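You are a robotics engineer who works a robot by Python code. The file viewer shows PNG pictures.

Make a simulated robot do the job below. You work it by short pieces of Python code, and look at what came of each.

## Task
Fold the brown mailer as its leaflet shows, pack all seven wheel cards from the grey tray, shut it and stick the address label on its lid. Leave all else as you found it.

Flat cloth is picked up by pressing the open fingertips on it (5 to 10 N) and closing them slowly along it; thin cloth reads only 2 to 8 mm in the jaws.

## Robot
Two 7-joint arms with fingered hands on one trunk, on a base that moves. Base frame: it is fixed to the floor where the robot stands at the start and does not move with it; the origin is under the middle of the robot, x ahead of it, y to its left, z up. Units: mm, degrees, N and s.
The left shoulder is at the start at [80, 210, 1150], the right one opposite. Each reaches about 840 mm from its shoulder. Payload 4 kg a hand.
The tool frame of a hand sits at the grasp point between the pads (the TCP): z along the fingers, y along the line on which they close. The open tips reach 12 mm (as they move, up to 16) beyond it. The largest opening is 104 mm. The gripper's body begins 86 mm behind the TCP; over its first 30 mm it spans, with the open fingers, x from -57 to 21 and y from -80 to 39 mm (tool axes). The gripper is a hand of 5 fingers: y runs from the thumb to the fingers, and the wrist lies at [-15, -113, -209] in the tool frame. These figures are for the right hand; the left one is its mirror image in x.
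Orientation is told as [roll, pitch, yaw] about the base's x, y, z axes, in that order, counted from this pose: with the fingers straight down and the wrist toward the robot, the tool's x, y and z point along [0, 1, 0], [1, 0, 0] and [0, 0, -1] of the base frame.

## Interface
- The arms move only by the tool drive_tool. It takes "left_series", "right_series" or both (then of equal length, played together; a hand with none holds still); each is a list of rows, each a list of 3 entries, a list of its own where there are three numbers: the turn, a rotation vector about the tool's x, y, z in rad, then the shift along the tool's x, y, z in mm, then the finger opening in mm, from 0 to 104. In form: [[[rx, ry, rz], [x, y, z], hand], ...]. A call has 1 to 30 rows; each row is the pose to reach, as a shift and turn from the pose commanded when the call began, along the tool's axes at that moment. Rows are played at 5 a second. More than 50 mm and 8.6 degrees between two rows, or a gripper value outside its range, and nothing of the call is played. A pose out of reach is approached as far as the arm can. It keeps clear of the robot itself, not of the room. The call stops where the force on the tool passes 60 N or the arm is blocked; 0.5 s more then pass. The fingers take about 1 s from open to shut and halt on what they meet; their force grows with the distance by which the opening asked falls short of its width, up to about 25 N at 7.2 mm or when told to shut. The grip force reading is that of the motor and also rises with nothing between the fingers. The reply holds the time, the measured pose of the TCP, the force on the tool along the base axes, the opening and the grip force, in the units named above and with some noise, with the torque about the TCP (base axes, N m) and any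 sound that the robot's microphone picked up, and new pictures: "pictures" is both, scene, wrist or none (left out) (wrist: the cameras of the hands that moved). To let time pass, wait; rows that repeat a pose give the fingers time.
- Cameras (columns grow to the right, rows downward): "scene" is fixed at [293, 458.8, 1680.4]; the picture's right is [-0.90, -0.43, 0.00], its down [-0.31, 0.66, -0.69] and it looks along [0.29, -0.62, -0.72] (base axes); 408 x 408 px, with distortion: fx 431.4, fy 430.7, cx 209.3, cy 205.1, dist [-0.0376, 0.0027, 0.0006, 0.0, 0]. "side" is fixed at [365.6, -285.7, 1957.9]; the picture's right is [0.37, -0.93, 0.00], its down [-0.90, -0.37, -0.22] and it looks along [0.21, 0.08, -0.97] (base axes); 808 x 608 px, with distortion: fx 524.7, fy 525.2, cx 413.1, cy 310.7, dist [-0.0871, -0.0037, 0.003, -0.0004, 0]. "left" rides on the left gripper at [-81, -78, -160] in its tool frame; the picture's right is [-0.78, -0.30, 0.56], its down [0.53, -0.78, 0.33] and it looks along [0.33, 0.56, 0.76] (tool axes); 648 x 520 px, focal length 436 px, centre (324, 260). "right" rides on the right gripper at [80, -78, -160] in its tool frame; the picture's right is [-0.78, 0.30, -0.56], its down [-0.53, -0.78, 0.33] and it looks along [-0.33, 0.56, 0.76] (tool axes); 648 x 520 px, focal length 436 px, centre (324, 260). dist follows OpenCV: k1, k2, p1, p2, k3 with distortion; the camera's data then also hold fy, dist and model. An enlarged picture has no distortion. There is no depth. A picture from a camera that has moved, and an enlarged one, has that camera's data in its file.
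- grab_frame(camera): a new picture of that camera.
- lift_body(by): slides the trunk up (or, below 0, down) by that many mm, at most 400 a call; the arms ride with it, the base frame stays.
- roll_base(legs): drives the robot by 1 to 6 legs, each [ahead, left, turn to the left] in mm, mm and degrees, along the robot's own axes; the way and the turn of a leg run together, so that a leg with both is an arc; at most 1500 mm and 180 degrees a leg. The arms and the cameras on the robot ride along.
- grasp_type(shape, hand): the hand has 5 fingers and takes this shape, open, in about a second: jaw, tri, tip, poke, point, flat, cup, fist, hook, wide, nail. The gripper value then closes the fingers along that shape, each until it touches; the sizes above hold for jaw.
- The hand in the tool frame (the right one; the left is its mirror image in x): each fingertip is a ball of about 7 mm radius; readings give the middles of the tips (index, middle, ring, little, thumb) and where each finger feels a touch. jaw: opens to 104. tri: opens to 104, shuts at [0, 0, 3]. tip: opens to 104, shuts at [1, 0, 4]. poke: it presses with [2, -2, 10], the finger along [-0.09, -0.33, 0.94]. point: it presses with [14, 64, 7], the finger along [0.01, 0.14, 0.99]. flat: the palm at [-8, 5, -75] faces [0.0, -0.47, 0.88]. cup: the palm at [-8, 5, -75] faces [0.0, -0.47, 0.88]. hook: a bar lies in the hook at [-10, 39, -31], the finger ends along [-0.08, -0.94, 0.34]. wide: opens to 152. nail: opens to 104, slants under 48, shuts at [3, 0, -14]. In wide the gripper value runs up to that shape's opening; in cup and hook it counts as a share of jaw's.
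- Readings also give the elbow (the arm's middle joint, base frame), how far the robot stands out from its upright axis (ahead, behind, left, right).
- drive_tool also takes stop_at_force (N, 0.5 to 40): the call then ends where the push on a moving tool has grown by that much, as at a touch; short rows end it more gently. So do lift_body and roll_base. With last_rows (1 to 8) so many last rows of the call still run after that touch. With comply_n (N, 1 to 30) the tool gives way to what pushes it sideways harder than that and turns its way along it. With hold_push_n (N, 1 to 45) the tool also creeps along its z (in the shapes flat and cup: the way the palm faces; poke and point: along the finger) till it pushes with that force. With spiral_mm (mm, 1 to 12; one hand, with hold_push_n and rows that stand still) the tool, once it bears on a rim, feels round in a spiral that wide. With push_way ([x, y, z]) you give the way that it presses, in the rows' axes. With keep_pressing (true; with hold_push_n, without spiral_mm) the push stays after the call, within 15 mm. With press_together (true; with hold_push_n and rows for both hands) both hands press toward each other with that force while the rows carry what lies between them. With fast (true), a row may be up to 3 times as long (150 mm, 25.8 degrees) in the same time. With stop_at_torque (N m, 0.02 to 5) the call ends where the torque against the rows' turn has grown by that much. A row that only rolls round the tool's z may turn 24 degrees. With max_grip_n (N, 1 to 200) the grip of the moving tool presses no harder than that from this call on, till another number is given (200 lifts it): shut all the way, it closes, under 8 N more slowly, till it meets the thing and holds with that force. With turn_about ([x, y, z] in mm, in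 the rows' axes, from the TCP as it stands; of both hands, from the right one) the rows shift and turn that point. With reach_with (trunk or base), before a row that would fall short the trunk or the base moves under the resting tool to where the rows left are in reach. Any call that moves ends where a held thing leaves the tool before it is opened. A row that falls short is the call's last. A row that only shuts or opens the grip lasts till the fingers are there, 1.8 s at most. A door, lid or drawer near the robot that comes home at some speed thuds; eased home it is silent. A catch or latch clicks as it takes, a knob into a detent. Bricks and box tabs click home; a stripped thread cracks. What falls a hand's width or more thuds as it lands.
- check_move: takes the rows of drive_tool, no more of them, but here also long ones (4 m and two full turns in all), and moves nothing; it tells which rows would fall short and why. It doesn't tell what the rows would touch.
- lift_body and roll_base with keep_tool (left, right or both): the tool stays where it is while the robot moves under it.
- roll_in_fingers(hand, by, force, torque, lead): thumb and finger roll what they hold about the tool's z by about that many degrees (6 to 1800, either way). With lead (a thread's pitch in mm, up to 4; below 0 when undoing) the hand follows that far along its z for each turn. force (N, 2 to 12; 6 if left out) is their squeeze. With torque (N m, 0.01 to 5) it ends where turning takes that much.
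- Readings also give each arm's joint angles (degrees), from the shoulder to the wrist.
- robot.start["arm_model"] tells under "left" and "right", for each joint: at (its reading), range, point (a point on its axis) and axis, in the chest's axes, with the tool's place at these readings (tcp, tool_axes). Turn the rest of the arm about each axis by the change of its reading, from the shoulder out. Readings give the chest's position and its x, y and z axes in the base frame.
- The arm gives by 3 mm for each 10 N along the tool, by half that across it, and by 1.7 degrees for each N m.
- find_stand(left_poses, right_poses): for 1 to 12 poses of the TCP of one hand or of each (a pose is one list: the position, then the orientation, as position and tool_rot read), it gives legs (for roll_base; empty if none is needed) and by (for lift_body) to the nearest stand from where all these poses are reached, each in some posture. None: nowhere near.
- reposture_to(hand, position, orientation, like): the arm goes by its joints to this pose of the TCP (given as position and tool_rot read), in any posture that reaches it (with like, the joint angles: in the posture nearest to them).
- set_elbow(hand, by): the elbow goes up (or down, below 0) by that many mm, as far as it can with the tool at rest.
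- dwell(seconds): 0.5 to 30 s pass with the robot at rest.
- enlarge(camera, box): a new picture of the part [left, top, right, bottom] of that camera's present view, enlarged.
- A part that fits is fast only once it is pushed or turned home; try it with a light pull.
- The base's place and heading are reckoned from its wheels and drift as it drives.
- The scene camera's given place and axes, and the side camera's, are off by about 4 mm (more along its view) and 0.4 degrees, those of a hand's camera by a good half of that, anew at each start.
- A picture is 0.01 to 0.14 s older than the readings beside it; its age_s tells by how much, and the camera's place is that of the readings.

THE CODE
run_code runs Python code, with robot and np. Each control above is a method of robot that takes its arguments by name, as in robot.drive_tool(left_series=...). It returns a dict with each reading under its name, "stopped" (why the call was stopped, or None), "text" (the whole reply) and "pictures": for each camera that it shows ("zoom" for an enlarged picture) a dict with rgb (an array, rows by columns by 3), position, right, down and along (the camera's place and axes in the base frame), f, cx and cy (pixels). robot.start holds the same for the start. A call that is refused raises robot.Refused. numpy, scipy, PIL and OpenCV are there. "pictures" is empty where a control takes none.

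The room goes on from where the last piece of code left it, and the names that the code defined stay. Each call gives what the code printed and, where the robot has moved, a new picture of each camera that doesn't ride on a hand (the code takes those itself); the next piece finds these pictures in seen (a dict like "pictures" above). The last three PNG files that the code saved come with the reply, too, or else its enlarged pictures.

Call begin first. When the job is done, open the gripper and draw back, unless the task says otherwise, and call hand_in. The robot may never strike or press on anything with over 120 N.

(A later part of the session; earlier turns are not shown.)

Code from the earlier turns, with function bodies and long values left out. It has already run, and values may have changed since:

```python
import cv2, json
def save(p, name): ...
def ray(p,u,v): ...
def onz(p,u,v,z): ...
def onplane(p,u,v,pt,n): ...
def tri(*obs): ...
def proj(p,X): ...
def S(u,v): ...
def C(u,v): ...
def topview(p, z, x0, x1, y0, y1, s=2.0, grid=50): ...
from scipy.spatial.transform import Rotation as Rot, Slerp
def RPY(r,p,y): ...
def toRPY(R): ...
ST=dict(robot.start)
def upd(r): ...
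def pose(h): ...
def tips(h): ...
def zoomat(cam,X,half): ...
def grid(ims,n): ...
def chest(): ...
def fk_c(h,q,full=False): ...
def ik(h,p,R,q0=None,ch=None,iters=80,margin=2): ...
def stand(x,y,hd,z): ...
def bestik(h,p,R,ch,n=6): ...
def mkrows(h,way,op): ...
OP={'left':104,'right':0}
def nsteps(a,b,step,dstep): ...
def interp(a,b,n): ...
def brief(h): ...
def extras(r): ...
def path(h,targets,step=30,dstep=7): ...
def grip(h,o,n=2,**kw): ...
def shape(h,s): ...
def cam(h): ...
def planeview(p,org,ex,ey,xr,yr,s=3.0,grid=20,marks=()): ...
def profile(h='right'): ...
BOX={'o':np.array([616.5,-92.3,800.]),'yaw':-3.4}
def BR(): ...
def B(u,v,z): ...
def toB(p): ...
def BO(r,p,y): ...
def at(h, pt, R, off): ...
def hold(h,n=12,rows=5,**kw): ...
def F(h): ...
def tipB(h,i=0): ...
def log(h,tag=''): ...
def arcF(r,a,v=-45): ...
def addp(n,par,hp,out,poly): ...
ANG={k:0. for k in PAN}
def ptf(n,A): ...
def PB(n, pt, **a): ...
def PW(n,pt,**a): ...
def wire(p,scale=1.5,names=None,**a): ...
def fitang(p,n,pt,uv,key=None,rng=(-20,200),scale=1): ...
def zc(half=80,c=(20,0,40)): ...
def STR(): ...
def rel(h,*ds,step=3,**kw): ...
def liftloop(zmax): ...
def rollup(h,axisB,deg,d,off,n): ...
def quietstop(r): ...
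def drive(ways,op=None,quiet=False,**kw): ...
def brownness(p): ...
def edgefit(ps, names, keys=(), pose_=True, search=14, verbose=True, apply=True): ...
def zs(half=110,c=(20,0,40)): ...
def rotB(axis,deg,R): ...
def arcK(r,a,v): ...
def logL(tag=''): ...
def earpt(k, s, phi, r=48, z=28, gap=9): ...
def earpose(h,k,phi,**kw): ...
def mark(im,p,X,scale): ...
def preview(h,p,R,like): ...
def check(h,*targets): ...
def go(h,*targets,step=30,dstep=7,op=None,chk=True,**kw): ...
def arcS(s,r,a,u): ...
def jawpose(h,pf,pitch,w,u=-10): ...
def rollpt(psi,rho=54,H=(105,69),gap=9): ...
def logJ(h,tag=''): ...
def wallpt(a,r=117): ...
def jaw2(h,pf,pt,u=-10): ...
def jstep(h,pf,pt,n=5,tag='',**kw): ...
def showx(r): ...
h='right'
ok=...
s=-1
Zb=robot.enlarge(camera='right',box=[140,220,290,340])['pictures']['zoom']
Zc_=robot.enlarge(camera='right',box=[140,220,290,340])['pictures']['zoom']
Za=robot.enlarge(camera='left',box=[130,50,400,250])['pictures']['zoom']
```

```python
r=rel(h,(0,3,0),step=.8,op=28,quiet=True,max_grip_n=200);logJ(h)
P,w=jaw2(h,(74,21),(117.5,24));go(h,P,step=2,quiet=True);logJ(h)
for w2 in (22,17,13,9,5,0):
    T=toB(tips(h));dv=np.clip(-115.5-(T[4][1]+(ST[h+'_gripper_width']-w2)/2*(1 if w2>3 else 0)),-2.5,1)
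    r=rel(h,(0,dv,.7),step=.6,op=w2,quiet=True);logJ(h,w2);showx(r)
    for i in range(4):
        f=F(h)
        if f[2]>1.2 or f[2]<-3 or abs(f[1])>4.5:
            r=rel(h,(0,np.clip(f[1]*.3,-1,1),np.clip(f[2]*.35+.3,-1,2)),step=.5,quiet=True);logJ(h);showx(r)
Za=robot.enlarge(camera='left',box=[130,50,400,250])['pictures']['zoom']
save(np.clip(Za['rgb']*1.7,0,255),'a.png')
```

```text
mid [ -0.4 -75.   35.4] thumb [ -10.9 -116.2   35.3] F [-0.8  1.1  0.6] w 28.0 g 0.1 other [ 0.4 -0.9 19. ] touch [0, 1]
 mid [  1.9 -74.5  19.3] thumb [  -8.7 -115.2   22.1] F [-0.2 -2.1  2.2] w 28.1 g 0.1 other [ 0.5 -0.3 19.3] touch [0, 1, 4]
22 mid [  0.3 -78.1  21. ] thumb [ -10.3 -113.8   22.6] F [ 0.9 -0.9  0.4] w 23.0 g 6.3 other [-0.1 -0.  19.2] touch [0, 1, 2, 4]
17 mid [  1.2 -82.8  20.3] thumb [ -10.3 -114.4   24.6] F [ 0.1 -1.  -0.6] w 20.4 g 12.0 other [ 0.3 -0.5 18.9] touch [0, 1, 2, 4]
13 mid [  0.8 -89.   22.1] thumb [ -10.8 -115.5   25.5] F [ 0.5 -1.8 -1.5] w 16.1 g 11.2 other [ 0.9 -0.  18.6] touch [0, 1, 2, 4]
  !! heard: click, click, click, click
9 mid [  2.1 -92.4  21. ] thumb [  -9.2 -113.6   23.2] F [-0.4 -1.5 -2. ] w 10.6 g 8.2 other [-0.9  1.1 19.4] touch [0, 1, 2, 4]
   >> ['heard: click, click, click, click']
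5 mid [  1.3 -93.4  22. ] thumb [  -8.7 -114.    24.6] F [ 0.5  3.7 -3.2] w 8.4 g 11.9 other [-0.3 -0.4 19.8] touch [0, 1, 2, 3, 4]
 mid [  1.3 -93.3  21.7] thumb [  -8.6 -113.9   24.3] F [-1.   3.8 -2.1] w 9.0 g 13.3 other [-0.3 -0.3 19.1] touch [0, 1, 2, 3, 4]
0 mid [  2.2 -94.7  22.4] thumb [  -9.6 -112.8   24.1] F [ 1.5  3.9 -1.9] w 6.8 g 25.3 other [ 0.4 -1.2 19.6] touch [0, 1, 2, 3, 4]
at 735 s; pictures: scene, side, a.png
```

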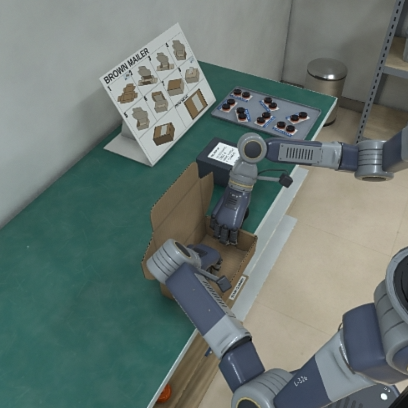

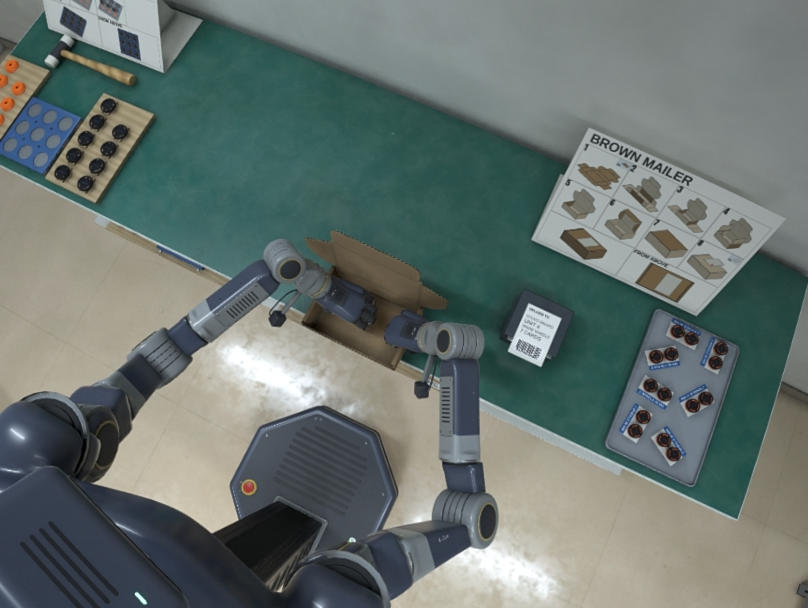

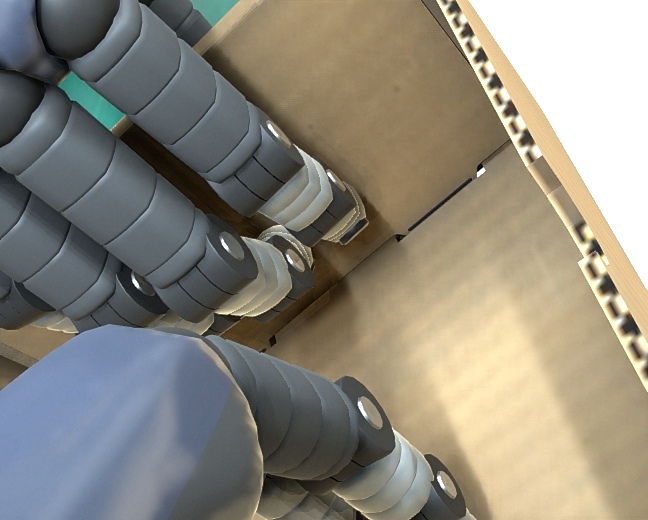

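```python
r=rel(h,(0,1,-2),step=.7,quiet=True);logJ(h);showx(r)
r=rel(h,(0,0,0.5),step=.15,op=40,quiet=True);logJ(h);showx(r)
r=rel(h,(0,-2,72),step=8,quiet=True,stop_at_force=4);showx(r)
go(h,jawpose(h,(103.5,90),0,40),quiet=True,step=6)
r=go(h,jawpose(h,(103.5,70),0,40),quiet=True,step=1,stop_at_force=3);logJ(h);showx(r)
r=drive({h:[pose(h)]*10},hold_push_n=14,quiet=True);logJ(h);showx(r)
r=rel(h,(0,0,25),step=5,quiet=True);showx(r)
ANG.update(oR=89,sR=92,iR=89)
Za=robot.enlarge(camera='left',box=[130,50,400,250])['pictures']['zoom']
save(np.clip(Za['rgb']*1.7,0,255),'a.png')
go('right',(B(-50,-220,170),BO(0,0,80)),quiet=True)
r=rel('left',(-3,0,130),step=12,quiet=True);showx(r)
go('left',(B(-60,230,170),BO(0,0,-80)),quiet=True)
save(zs(75,(10,0,50)),'b.png');save(np.hstack([cv2.resize(cam('left')['rgb'],None,fx=1.2,fy=1.2),cv2.resize(cam('right')['rgb'],None,fx=1.2,fy=1.2)]),'c.png')
```

```text
mid [  2.2 -94.7  22.3] thumb [  -9.7 -112.8   23.9] F [ 1.1  3.1 -0.7] w 6.9 g 25.0 other [-0.4 -0.6 20. ] touch [0, 1, 2, 3, 4]
 mid [  0.7 -80.8  18.6] thumb [ -10.3 -135.7   23.5] F [-0.3 -0.2  0.1] w 39.4 g 0.1 other [-0.3  1.1 19.7] touch []
  STOP: stopped in row 16 (right hand): the force on the tool changed by as much as was asked; the commanded pose now 
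 mid [   0.8 -105.3   76.2] thumb [  -9.6 -160.4   77.7] F [-0.1 -0.3  0.6] w 39.9 g 0.0 other [-0.9 -0.2 19.2] touch [0]
   >> ["stopped in row 16 (right hand): the force on the tool changed by as much as was asked; the commanded pose now lies on the row's line, as far along as the tool got"]
 mid [   0.4 -103.    75.4] thumb [ -10.  -158.2   75.9] F [ 0.2 -2.5 13.3] w 40.3 g 0.0 other [-0.4  0.3 21.4] touch [0]
at 756 s; pictures: scene, side, a.png, b.png, c.png
```

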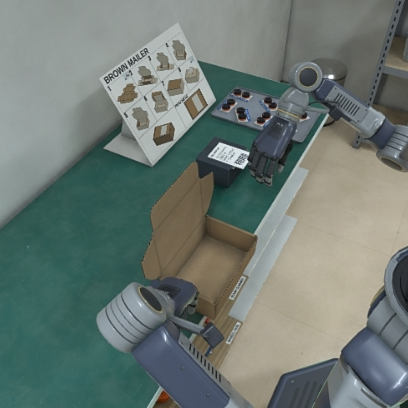

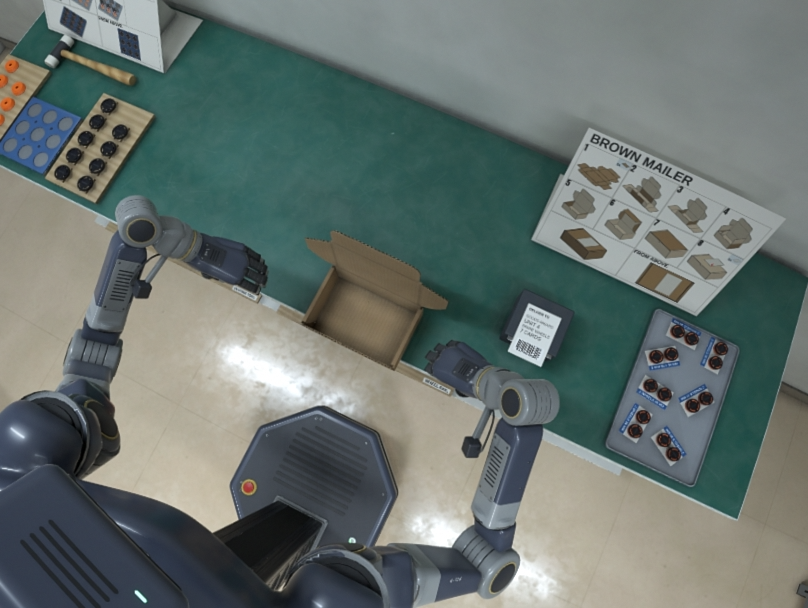

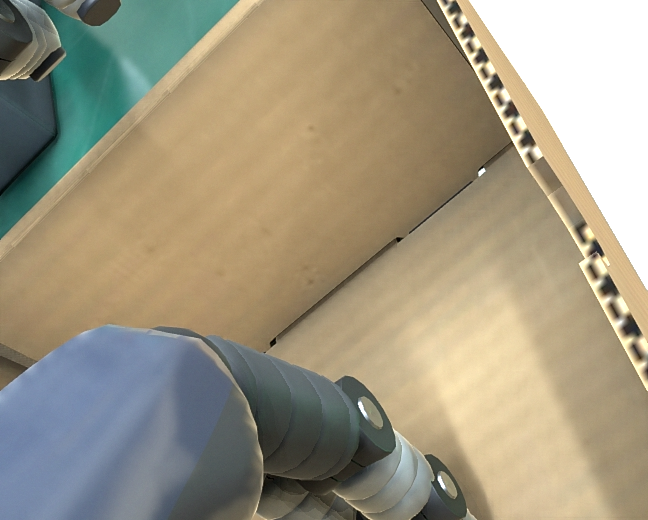

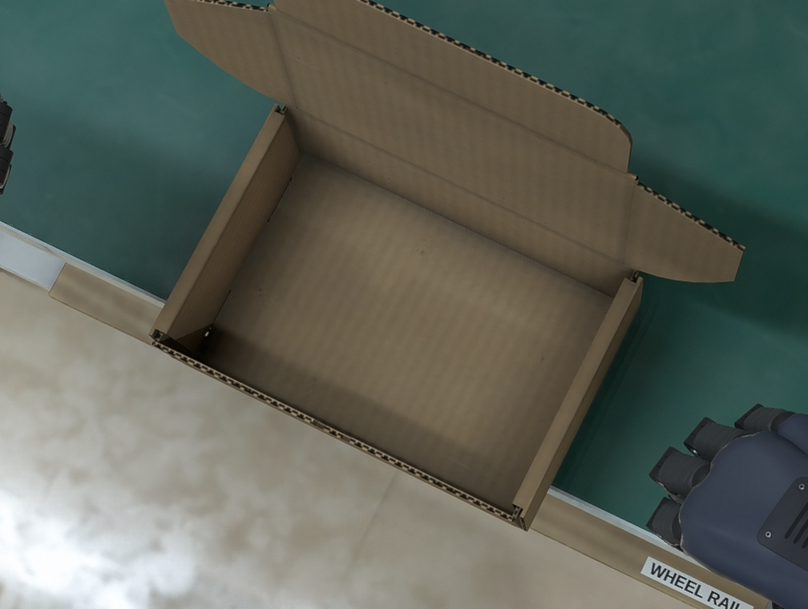

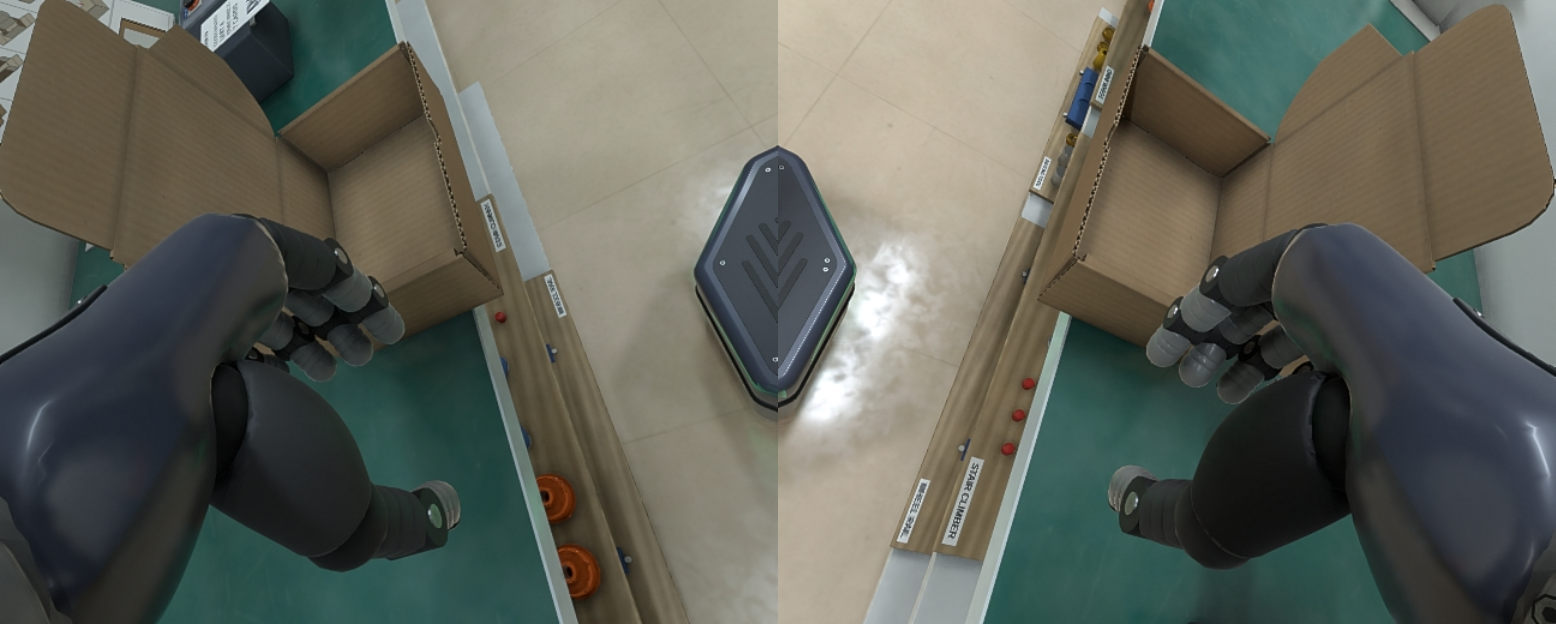

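```python
Z=zs(75,(10,0,50));save(wire(Z,names=['base','F','K','sL','sR','oL','oR']),'a.png')
go('right',(B(-10,-104,110),BO(0,0,90)),op=44,quiet=True)
go('right',(B(-10,-104,42),BO(0,0,90)),step=8,quiet=True,stop_at_force=4)
grip('right',18,n=3,quiet=True);r=grip('right',0,n=4,max_grip_n=10,quiet=True);showx(r);print(brief('right'))
G0=toB(pose('right')[0])
BOX['o'][:2]=[602,-115]
r=go('right',(B(G0[0],G0[1],G0[2]+.5),BO(0,0,90)),step=4);showx(r)
r=grip('right',40,n=5,quiet=True);showx(r);rel('right',(0,0,75),step=10,quiet=True)
go('right',(B(-60,-170,170),BO(0,0,80)),quiet=True)
Z=zs(75,(10,0,50));save(wire(Z,names=['base','F','K','sL','sR','oL','oR']),'b.png')
```

```text
right: p[ 526.5 -200.3  843.3] rpy[ 0.   0.  86.7] F[ 0.3 -0.8  0.4] T[-0.01, 0.01, 0.03] w10.2 g9.8 {'right_touch': [[6.2, 4.8, 4.1], [-10.3, 4.1, 2.8], [-27.3, 3.5, -0.9], [-42.4, 3.2, -12.1], [0.2, -4.2, 2.3]]}
right: p[ 586.6 -218.2  844.3] rpy[ 0.1  0.  86.7] F[-0.9 -0.5 -0.2] T[-0.03, 0.0, 0.04] w7.4 g10.2 {'right_touch': [[8.2, 4.2, 3.8], [-11.7, 4.7, 2.5], [-28.3, 3.0, 1.2], [-41.4, 4.1, -12.1], [0.5, -5.8, 2.4]]} err 0.6
    None ['right_touch: [[8.2, 4.2, 3.8], [-11.7, 4.7, 2.5], [-28.3, 3.0, 1.2], [-41.4, 4.1, -12.1], [0.5, -5.8, 2.4]]', "right joints allow a turn about the tool's z of: [180.0, -100.0]"]
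at 774 s; pictures: scene, side, a.png, b.png
```

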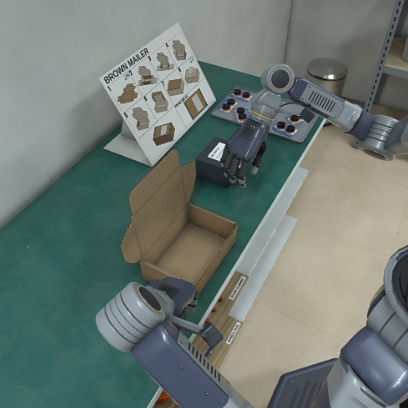

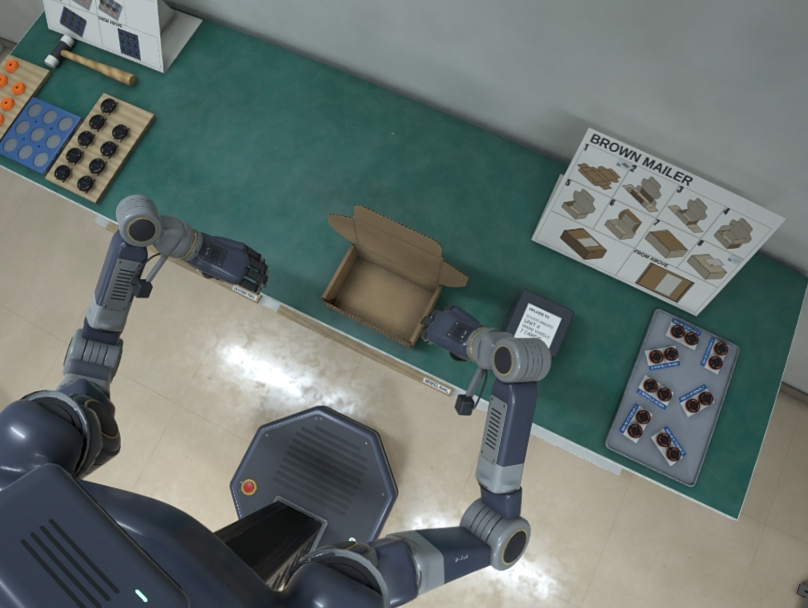

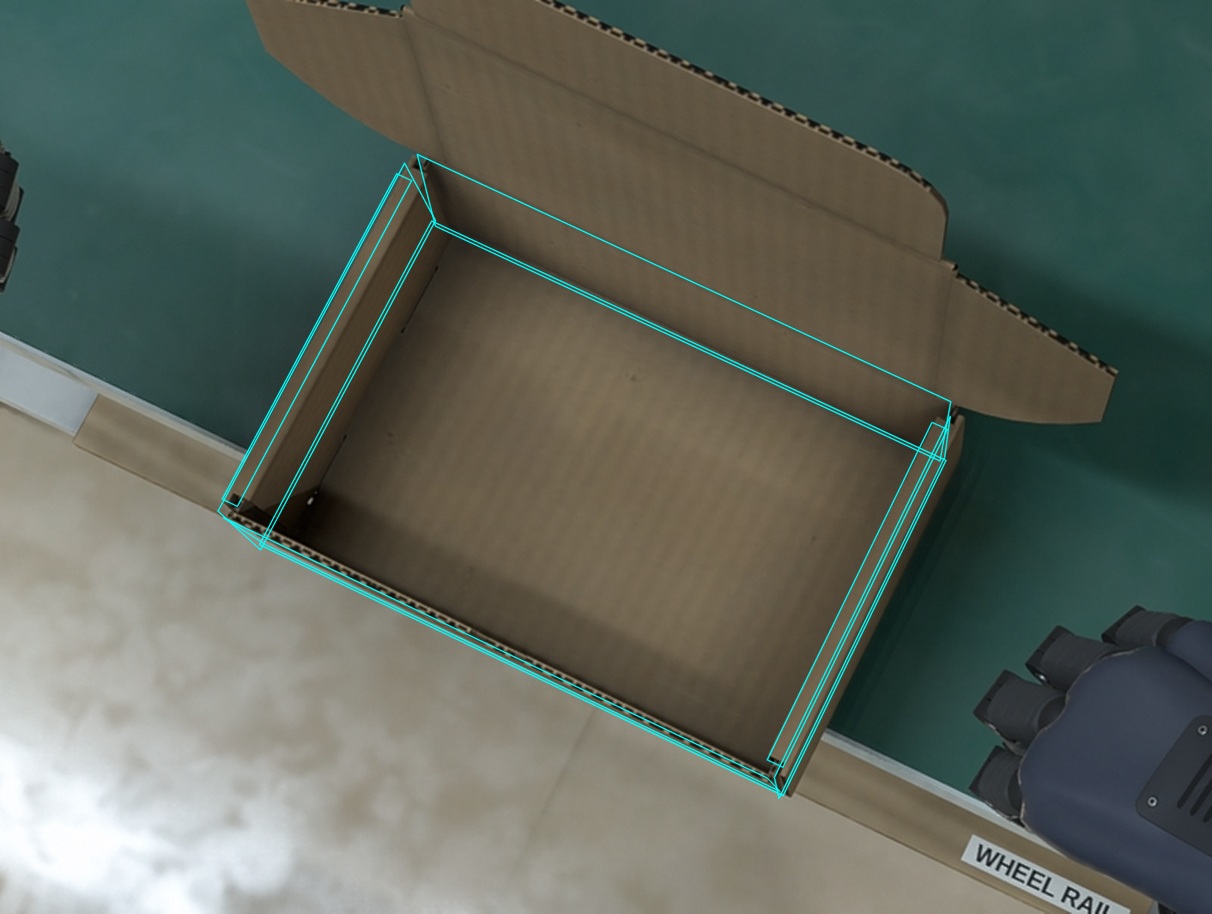

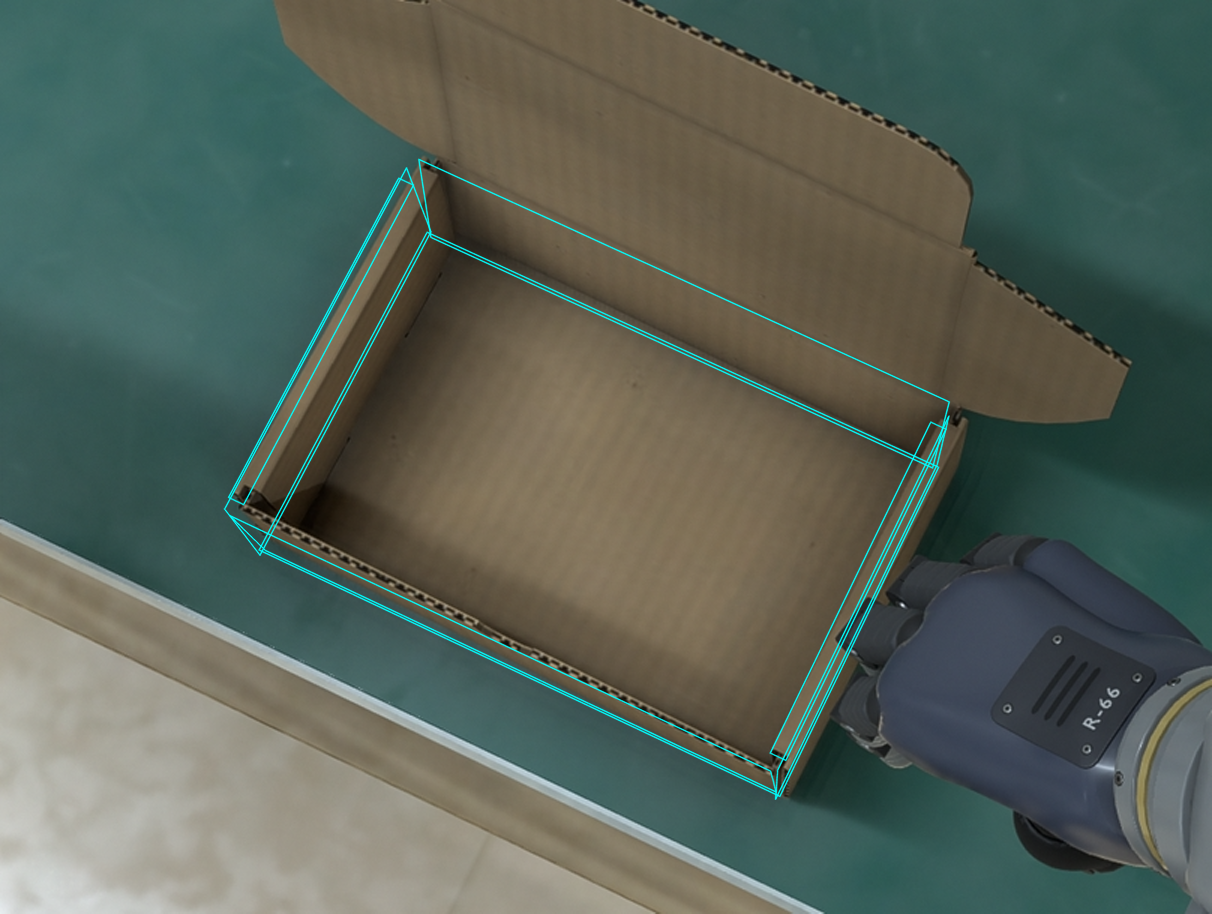

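```python
BOX['o'][:2]=[603.5,-116.5];BOX['yaw']=-4.1;ANG.update(K=86,F=89)
for h,v in(('left',104.),('right',103.5)):
    go(h,jawpose(h,(v+10,130),0,40),jawpose(h,(v,90),0,40),quiet=True,op=40)
    r=go(h,jawpose(h,(v,70),0,40),quiet=True,step=1,stop_at_force=3);logJ(h)
    r=drive({h:[pose(h)]*10},hold_push_n=16,quiet=True);logJ(h);showx(r)
    r=rel(h,(0,0,30),step=5,quiet=True);showx(r)
    s=1 if h=='left' else -1
    go(h,(B(-30,s*175,140),BO(0,0,-s*85)),quiet=True)
def zoomw(h,X,half):
    p=cam(h);u,v=proj(p,X)[0];hw=half*648/520
    u=min(max(u,hw),648-hw);v=min(max(v,half),520-half)
    return robot.enlarge(camera=h,box=[int(u-hw),int(v-half),int(u+hw),int(v+half)])['pictures']['zoom']
a=zoomw('left',B(0,-100,10),70);b=zoomw('right',B(0,100,10),70)
save(np.hstack([np.clip(a['rgb']*1.6,0,255),np.clip(b['rgb']*1.6,0,255)]),'a.png')
```

```text
STOP: stopped in row 18 (left hand): the force on the tool changed by as much as was asked; the commanded pose now l
 mid [  0.7 103.9  77.8] thumb [-10.9 159.   78.7] F [ 0.1 -0.7  1.1] w 39.6 g 0.0 other [0.7 0.4 1. ] touch [1]
 mid [  2.  102.3  74.1] thumb [-10.1 157.3  74.9] F [-2.2  1.3 17.1] w 39.2 g 0.0 other [-0.4 -0.6 -0.5] touch [1]
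  STOP: stopped in row 16 (right hand): the force on the tool changed by as much as was asked; the commanded pose now 
 mid [   1.5 -103.1   77.2] thumb [  -9.4 -158.4   77.4] F [0.  1.1 0. ] w 39.8 g 0.0 other [ 0.2 -0.5 -0.5] touch []
 mid [   0.9 -103.3   77.9] thumb [  -9.8 -158.7   77.2] F [-1.4 -2.  17.5] w 39.1 g 0.0 other [0.3 0.2 0.7] touch [0, 1]
at 796 s; pictures: scene, side, a.png
```

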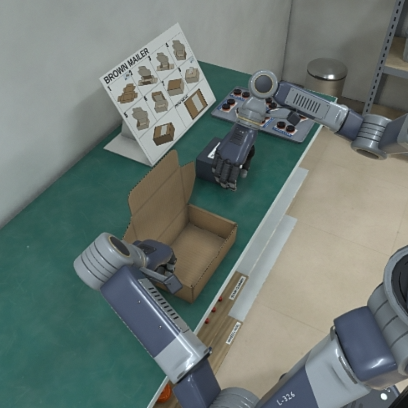

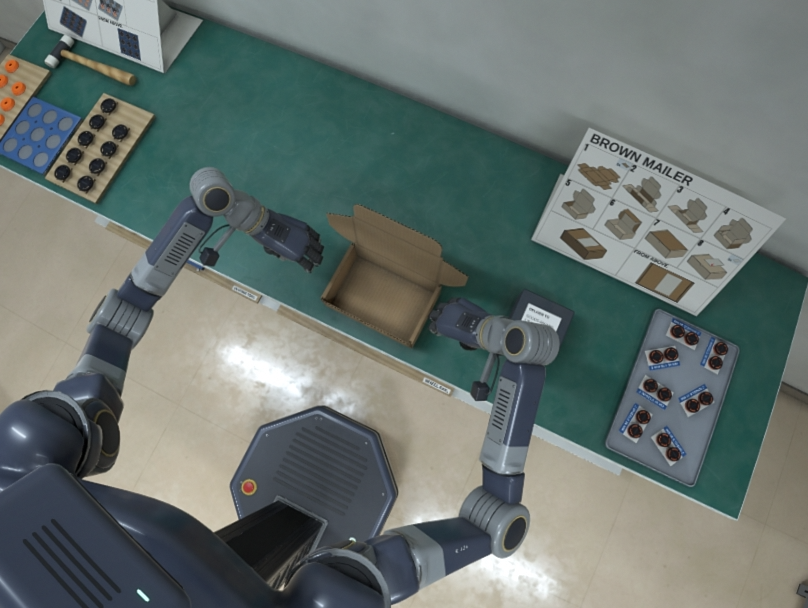

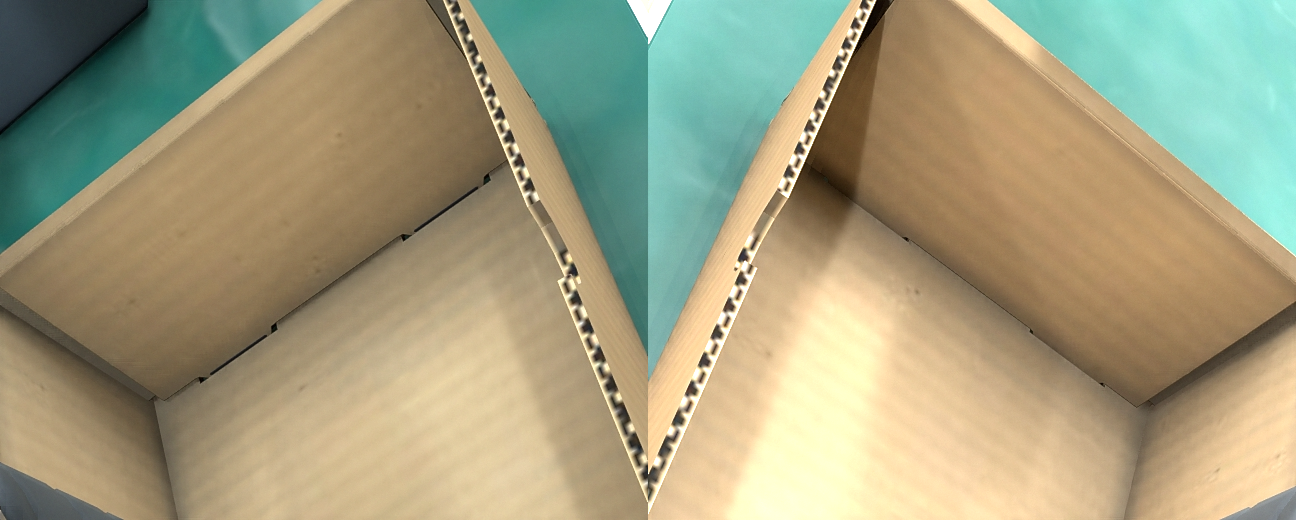

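```python
h='right';v=101.5
go(h,jawpose(h,(v+10,130),0,40),jawpose(h,(v,90),0,40),quiet=True,op=40)
r=go(h,jawpose(h,(v,70),0,40),quiet=True,step=1,stop_at_force=3);logJ(h)
r=drive({h:[pose(h)]*10},hold_push_n=17,quiet=True);logJ(h);showx(r)
r=rel(h,(0,0,30),step=5,quiet=True);showx(r)
go(h,(B(-30,-175,140),BO(0,0,85)),quiet=True)
a=zoomw('left',B(0,-100,10),70);b=zoomw('right',B(0,100,10),70)
save(np.hstack([np.clip(a['rgb']*1.6,0,255),np.clip(b['rgb']*1.6,0,255)]),'a.png')
ZT=robot.enlarge(camera='side', box=[560,300,800,490])['pictures']['zoom']
save(topview(ZT,815,480,850,-930,-670,s=3,grid=20),'b.png')
ZTc=robot.enlarge(camera='scene', box=[210,65,320,175])['pictures']['zoom'];save(cv2.resize(ZTc['rgb'],None,fx=2,fy=2),'c.png')
```

```text
STOP: stopped in row 16 (right hand): the force on the tool changed by as much as was asked; the commanded pose now 
 mid [   1.9 -101.7   76.8] thumb [  -8.9 -157.5   77.3] F [-0.4  0.3 -0.4] w 41.8 g 0.1 other [ 0.2 -0.4 -0.1] touch []
 mid [  0.8 -98.9  76.2] thumb [  -9.9 -154.7   75.7] F [-1.3 -1.7 15.9] w 40.9 g 0.1 other [ 0.2 -0.2  0.1] touch [0, 1]
at 805 s; pictures: scene, side, a.png, b.png, c.png
```

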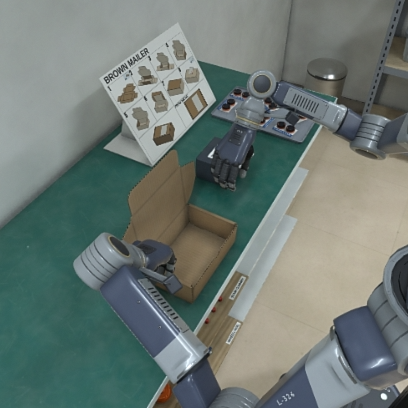

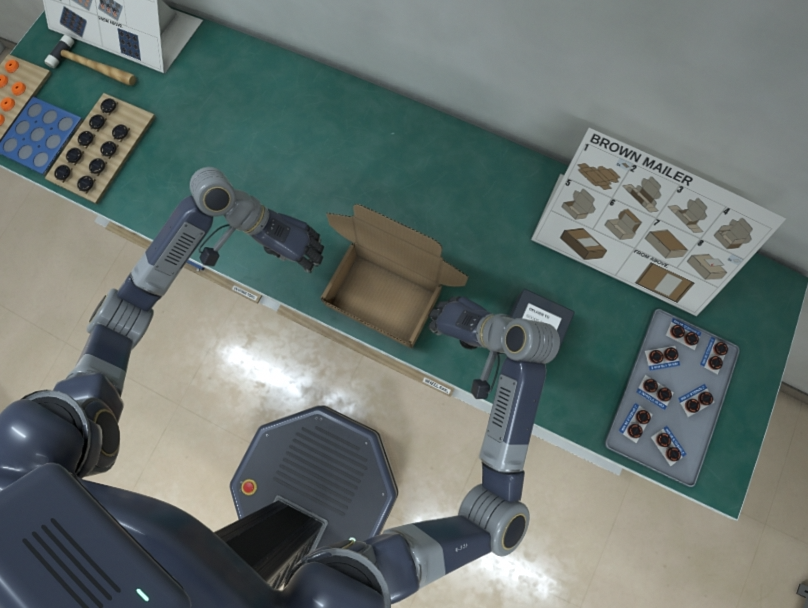

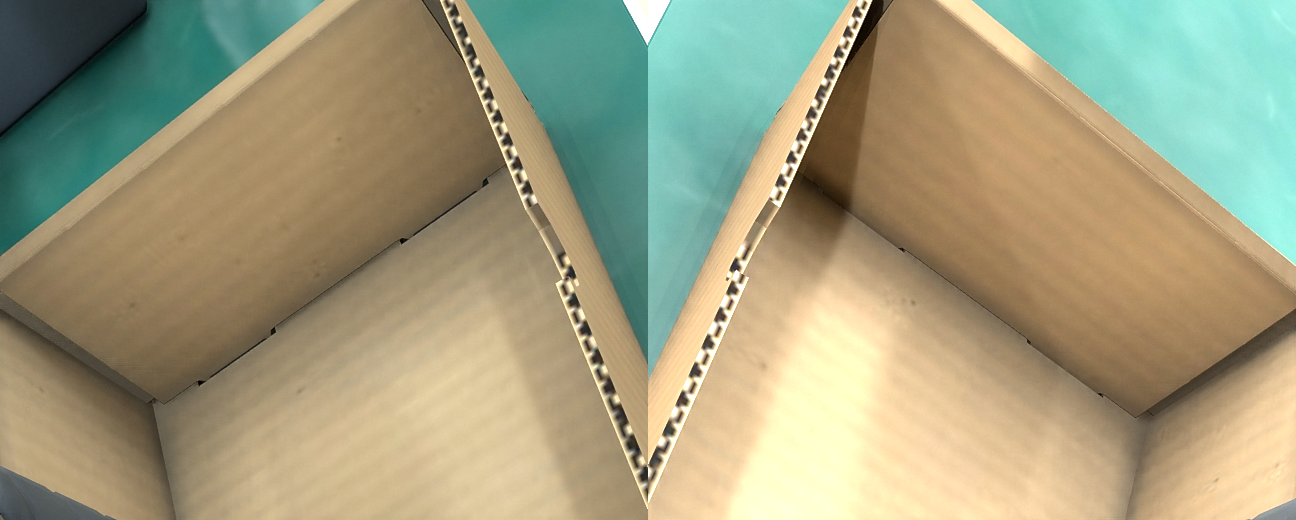

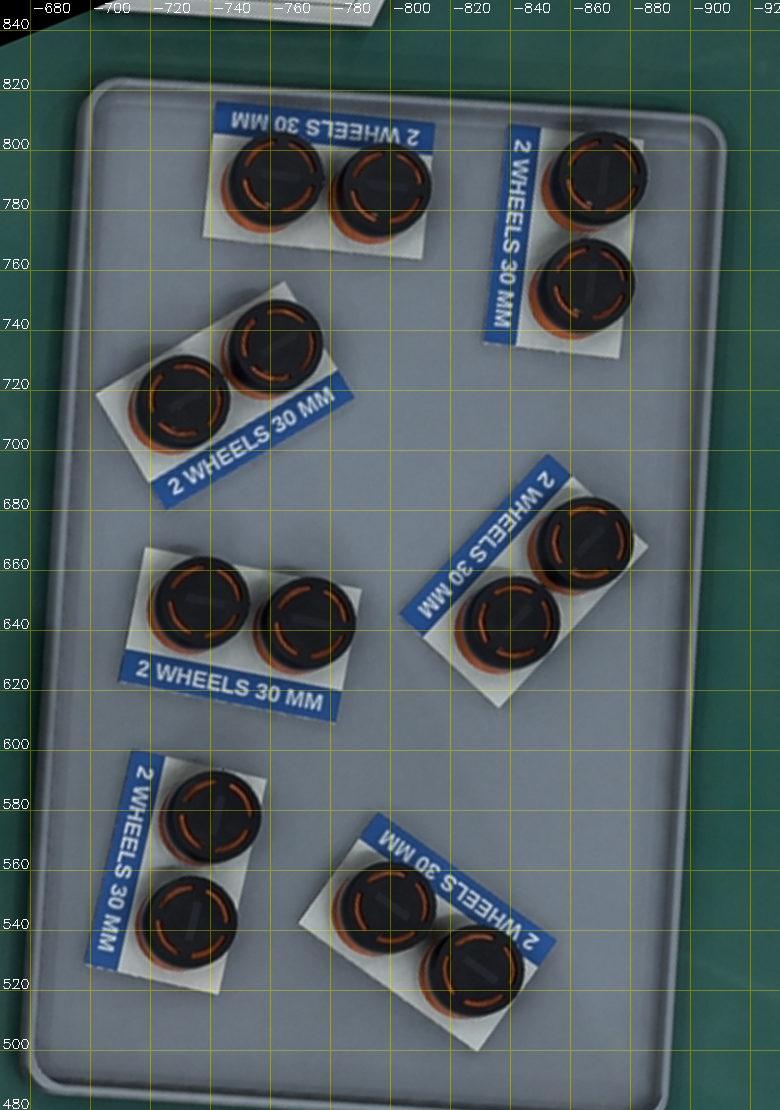

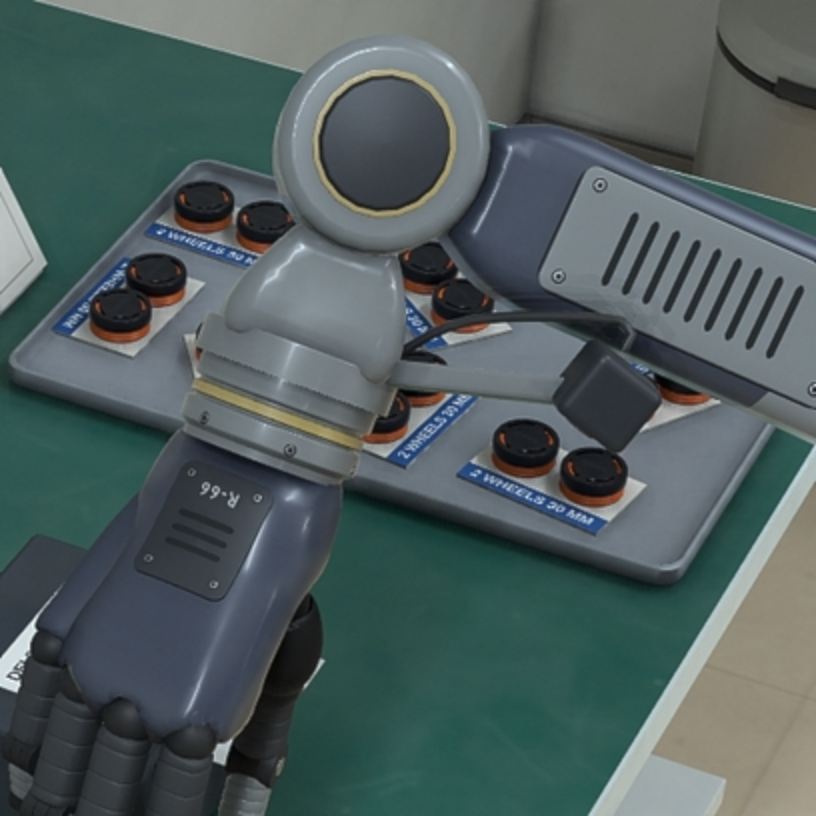

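```python
go('left',([430,230,1010],BO(0,-10,-45)),quiet=True)
go('right',([500,-380,1010],BO(0,0,50)),quiet=True)
x,y,hd=ST['robot x, y, heading'];d=Rot.from_euler('z',-hd,degrees=True).as_matrix()[:2,:2]@(np.array([150,-400])-[x,y])
r=upd(robot.roll_base(legs=[[float(d[0]),float(d[1]),0]]));print(r['stopped'],ST['robot x, y, heading'])
shape('right','tri');OP['right']=36
go('right',([600,-790,960],RPY(0,0,20)),op=36);print(ST['right_joint angles'],brief('left'))
PR=cam('right');save(cv2.resize(PR['rgb'],None,fx=1.8,fy=1.8,interpolation=cv2.INTER_CUBIC),'a.png')
```

```text
None [153.3, -401.8, -3.3]
right: p[ 600.3 -789.6  960.3] rpy[ 0.   0.  19.9] F[0.7 1.  0.6] T[0.0, 0.0, 0.01] w39.3 g5.8  err 0.6
    None ["right joints allow a turn about the tool's z of: [100.0, -160.0]"]
[72.8, 40.2, -51.3, 97.4, 54.6, -87.7, -28.2] left: p[ 508.3 -107.3 1010.7] rpy[  0.  -10.  -49.3] F[-0.8  0.2 -1. ] T[-0.01, 0.04, 0.01] w40.4 g0.0
at 814 s; pictures: scene, side, a.png
```

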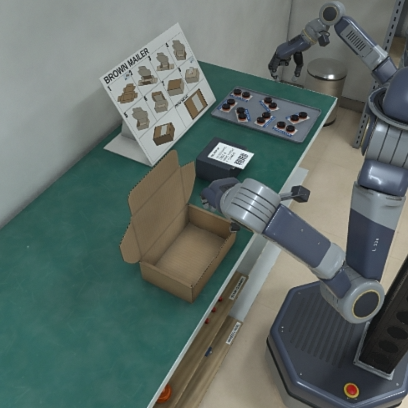

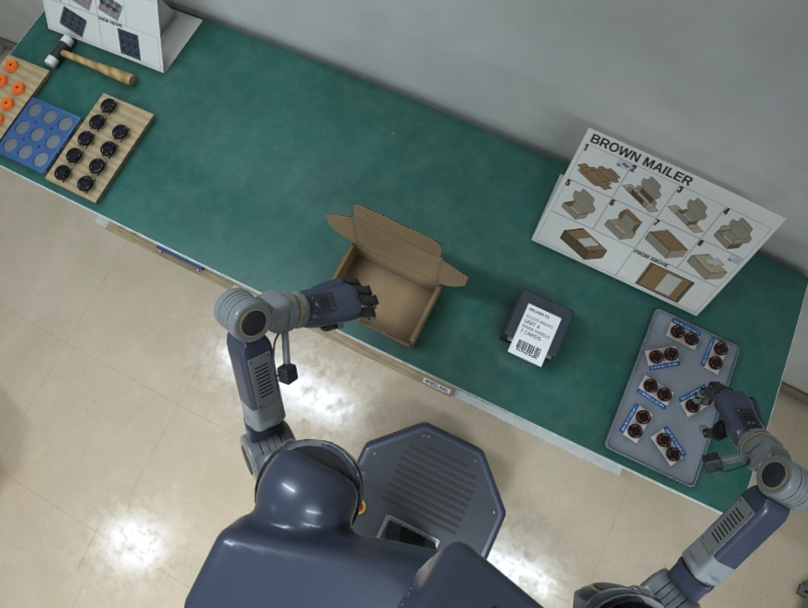

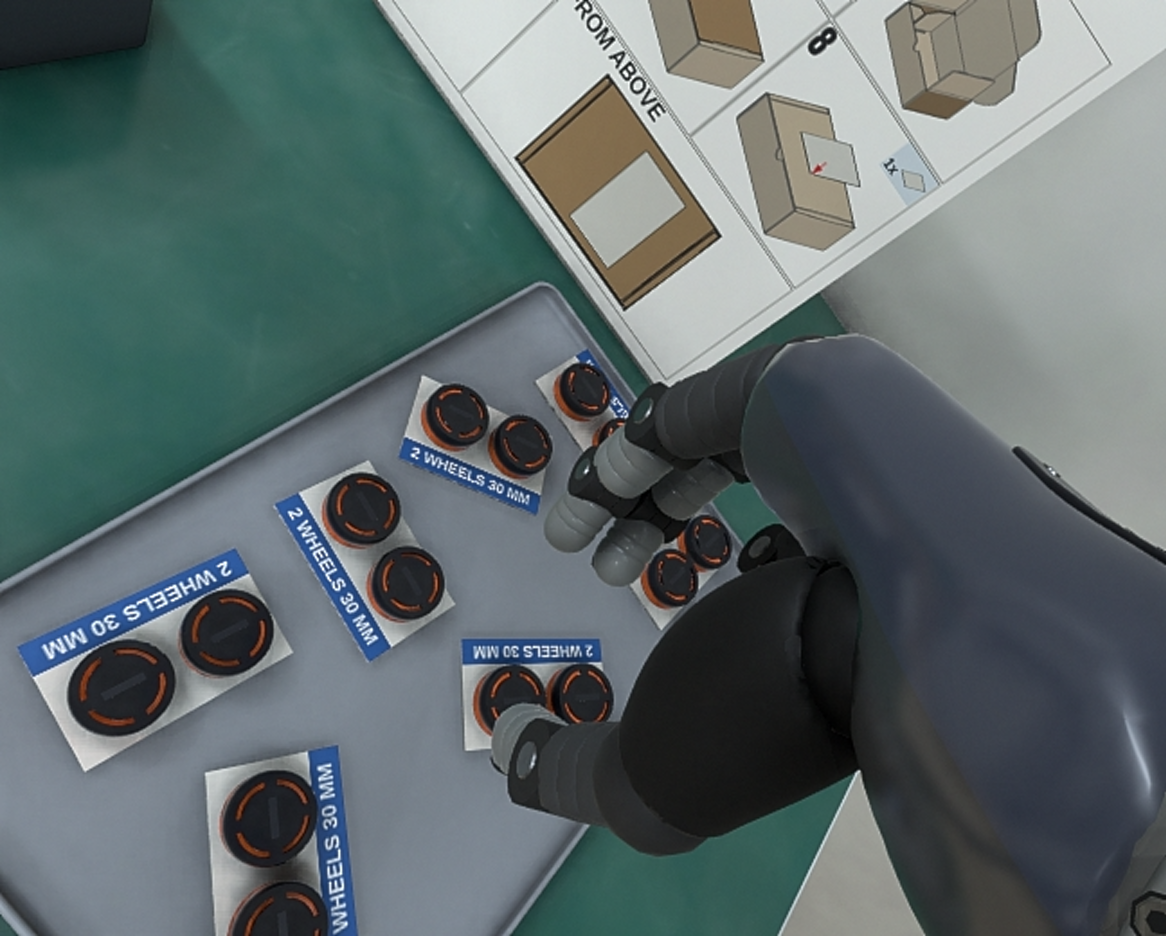

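```python
go('left',([470,120,1010],BO(0,-5,-70)),quiet=True)
V=[PR]
for p,yaw in [([690,-900,950],20),([650,-900,950],75),([540,-900,960],20)]:
    go('right',(p,RPY(0,0,yaw)),quiet=True);upd(robot.dwell(seconds=.5));V.append(cam('right'))
print(brief('right'))
save(np.hstack([topview(v,820,480,850,-930,-670,s=1.5,grid=20) for v in V]),'a.png')
save(grid([v['rgb'] for v in V],2),'b.png')
```

```text
right: p[ 538.4 -899.7  959.2] rpy[ 0.   0.2 19.9] F[ 0.3  0.1 -0.5] T[-0.03, 0.0, 0.01] w34.6 g0.1
at 824 s; pictures: scene, side, a.png, b.png
```

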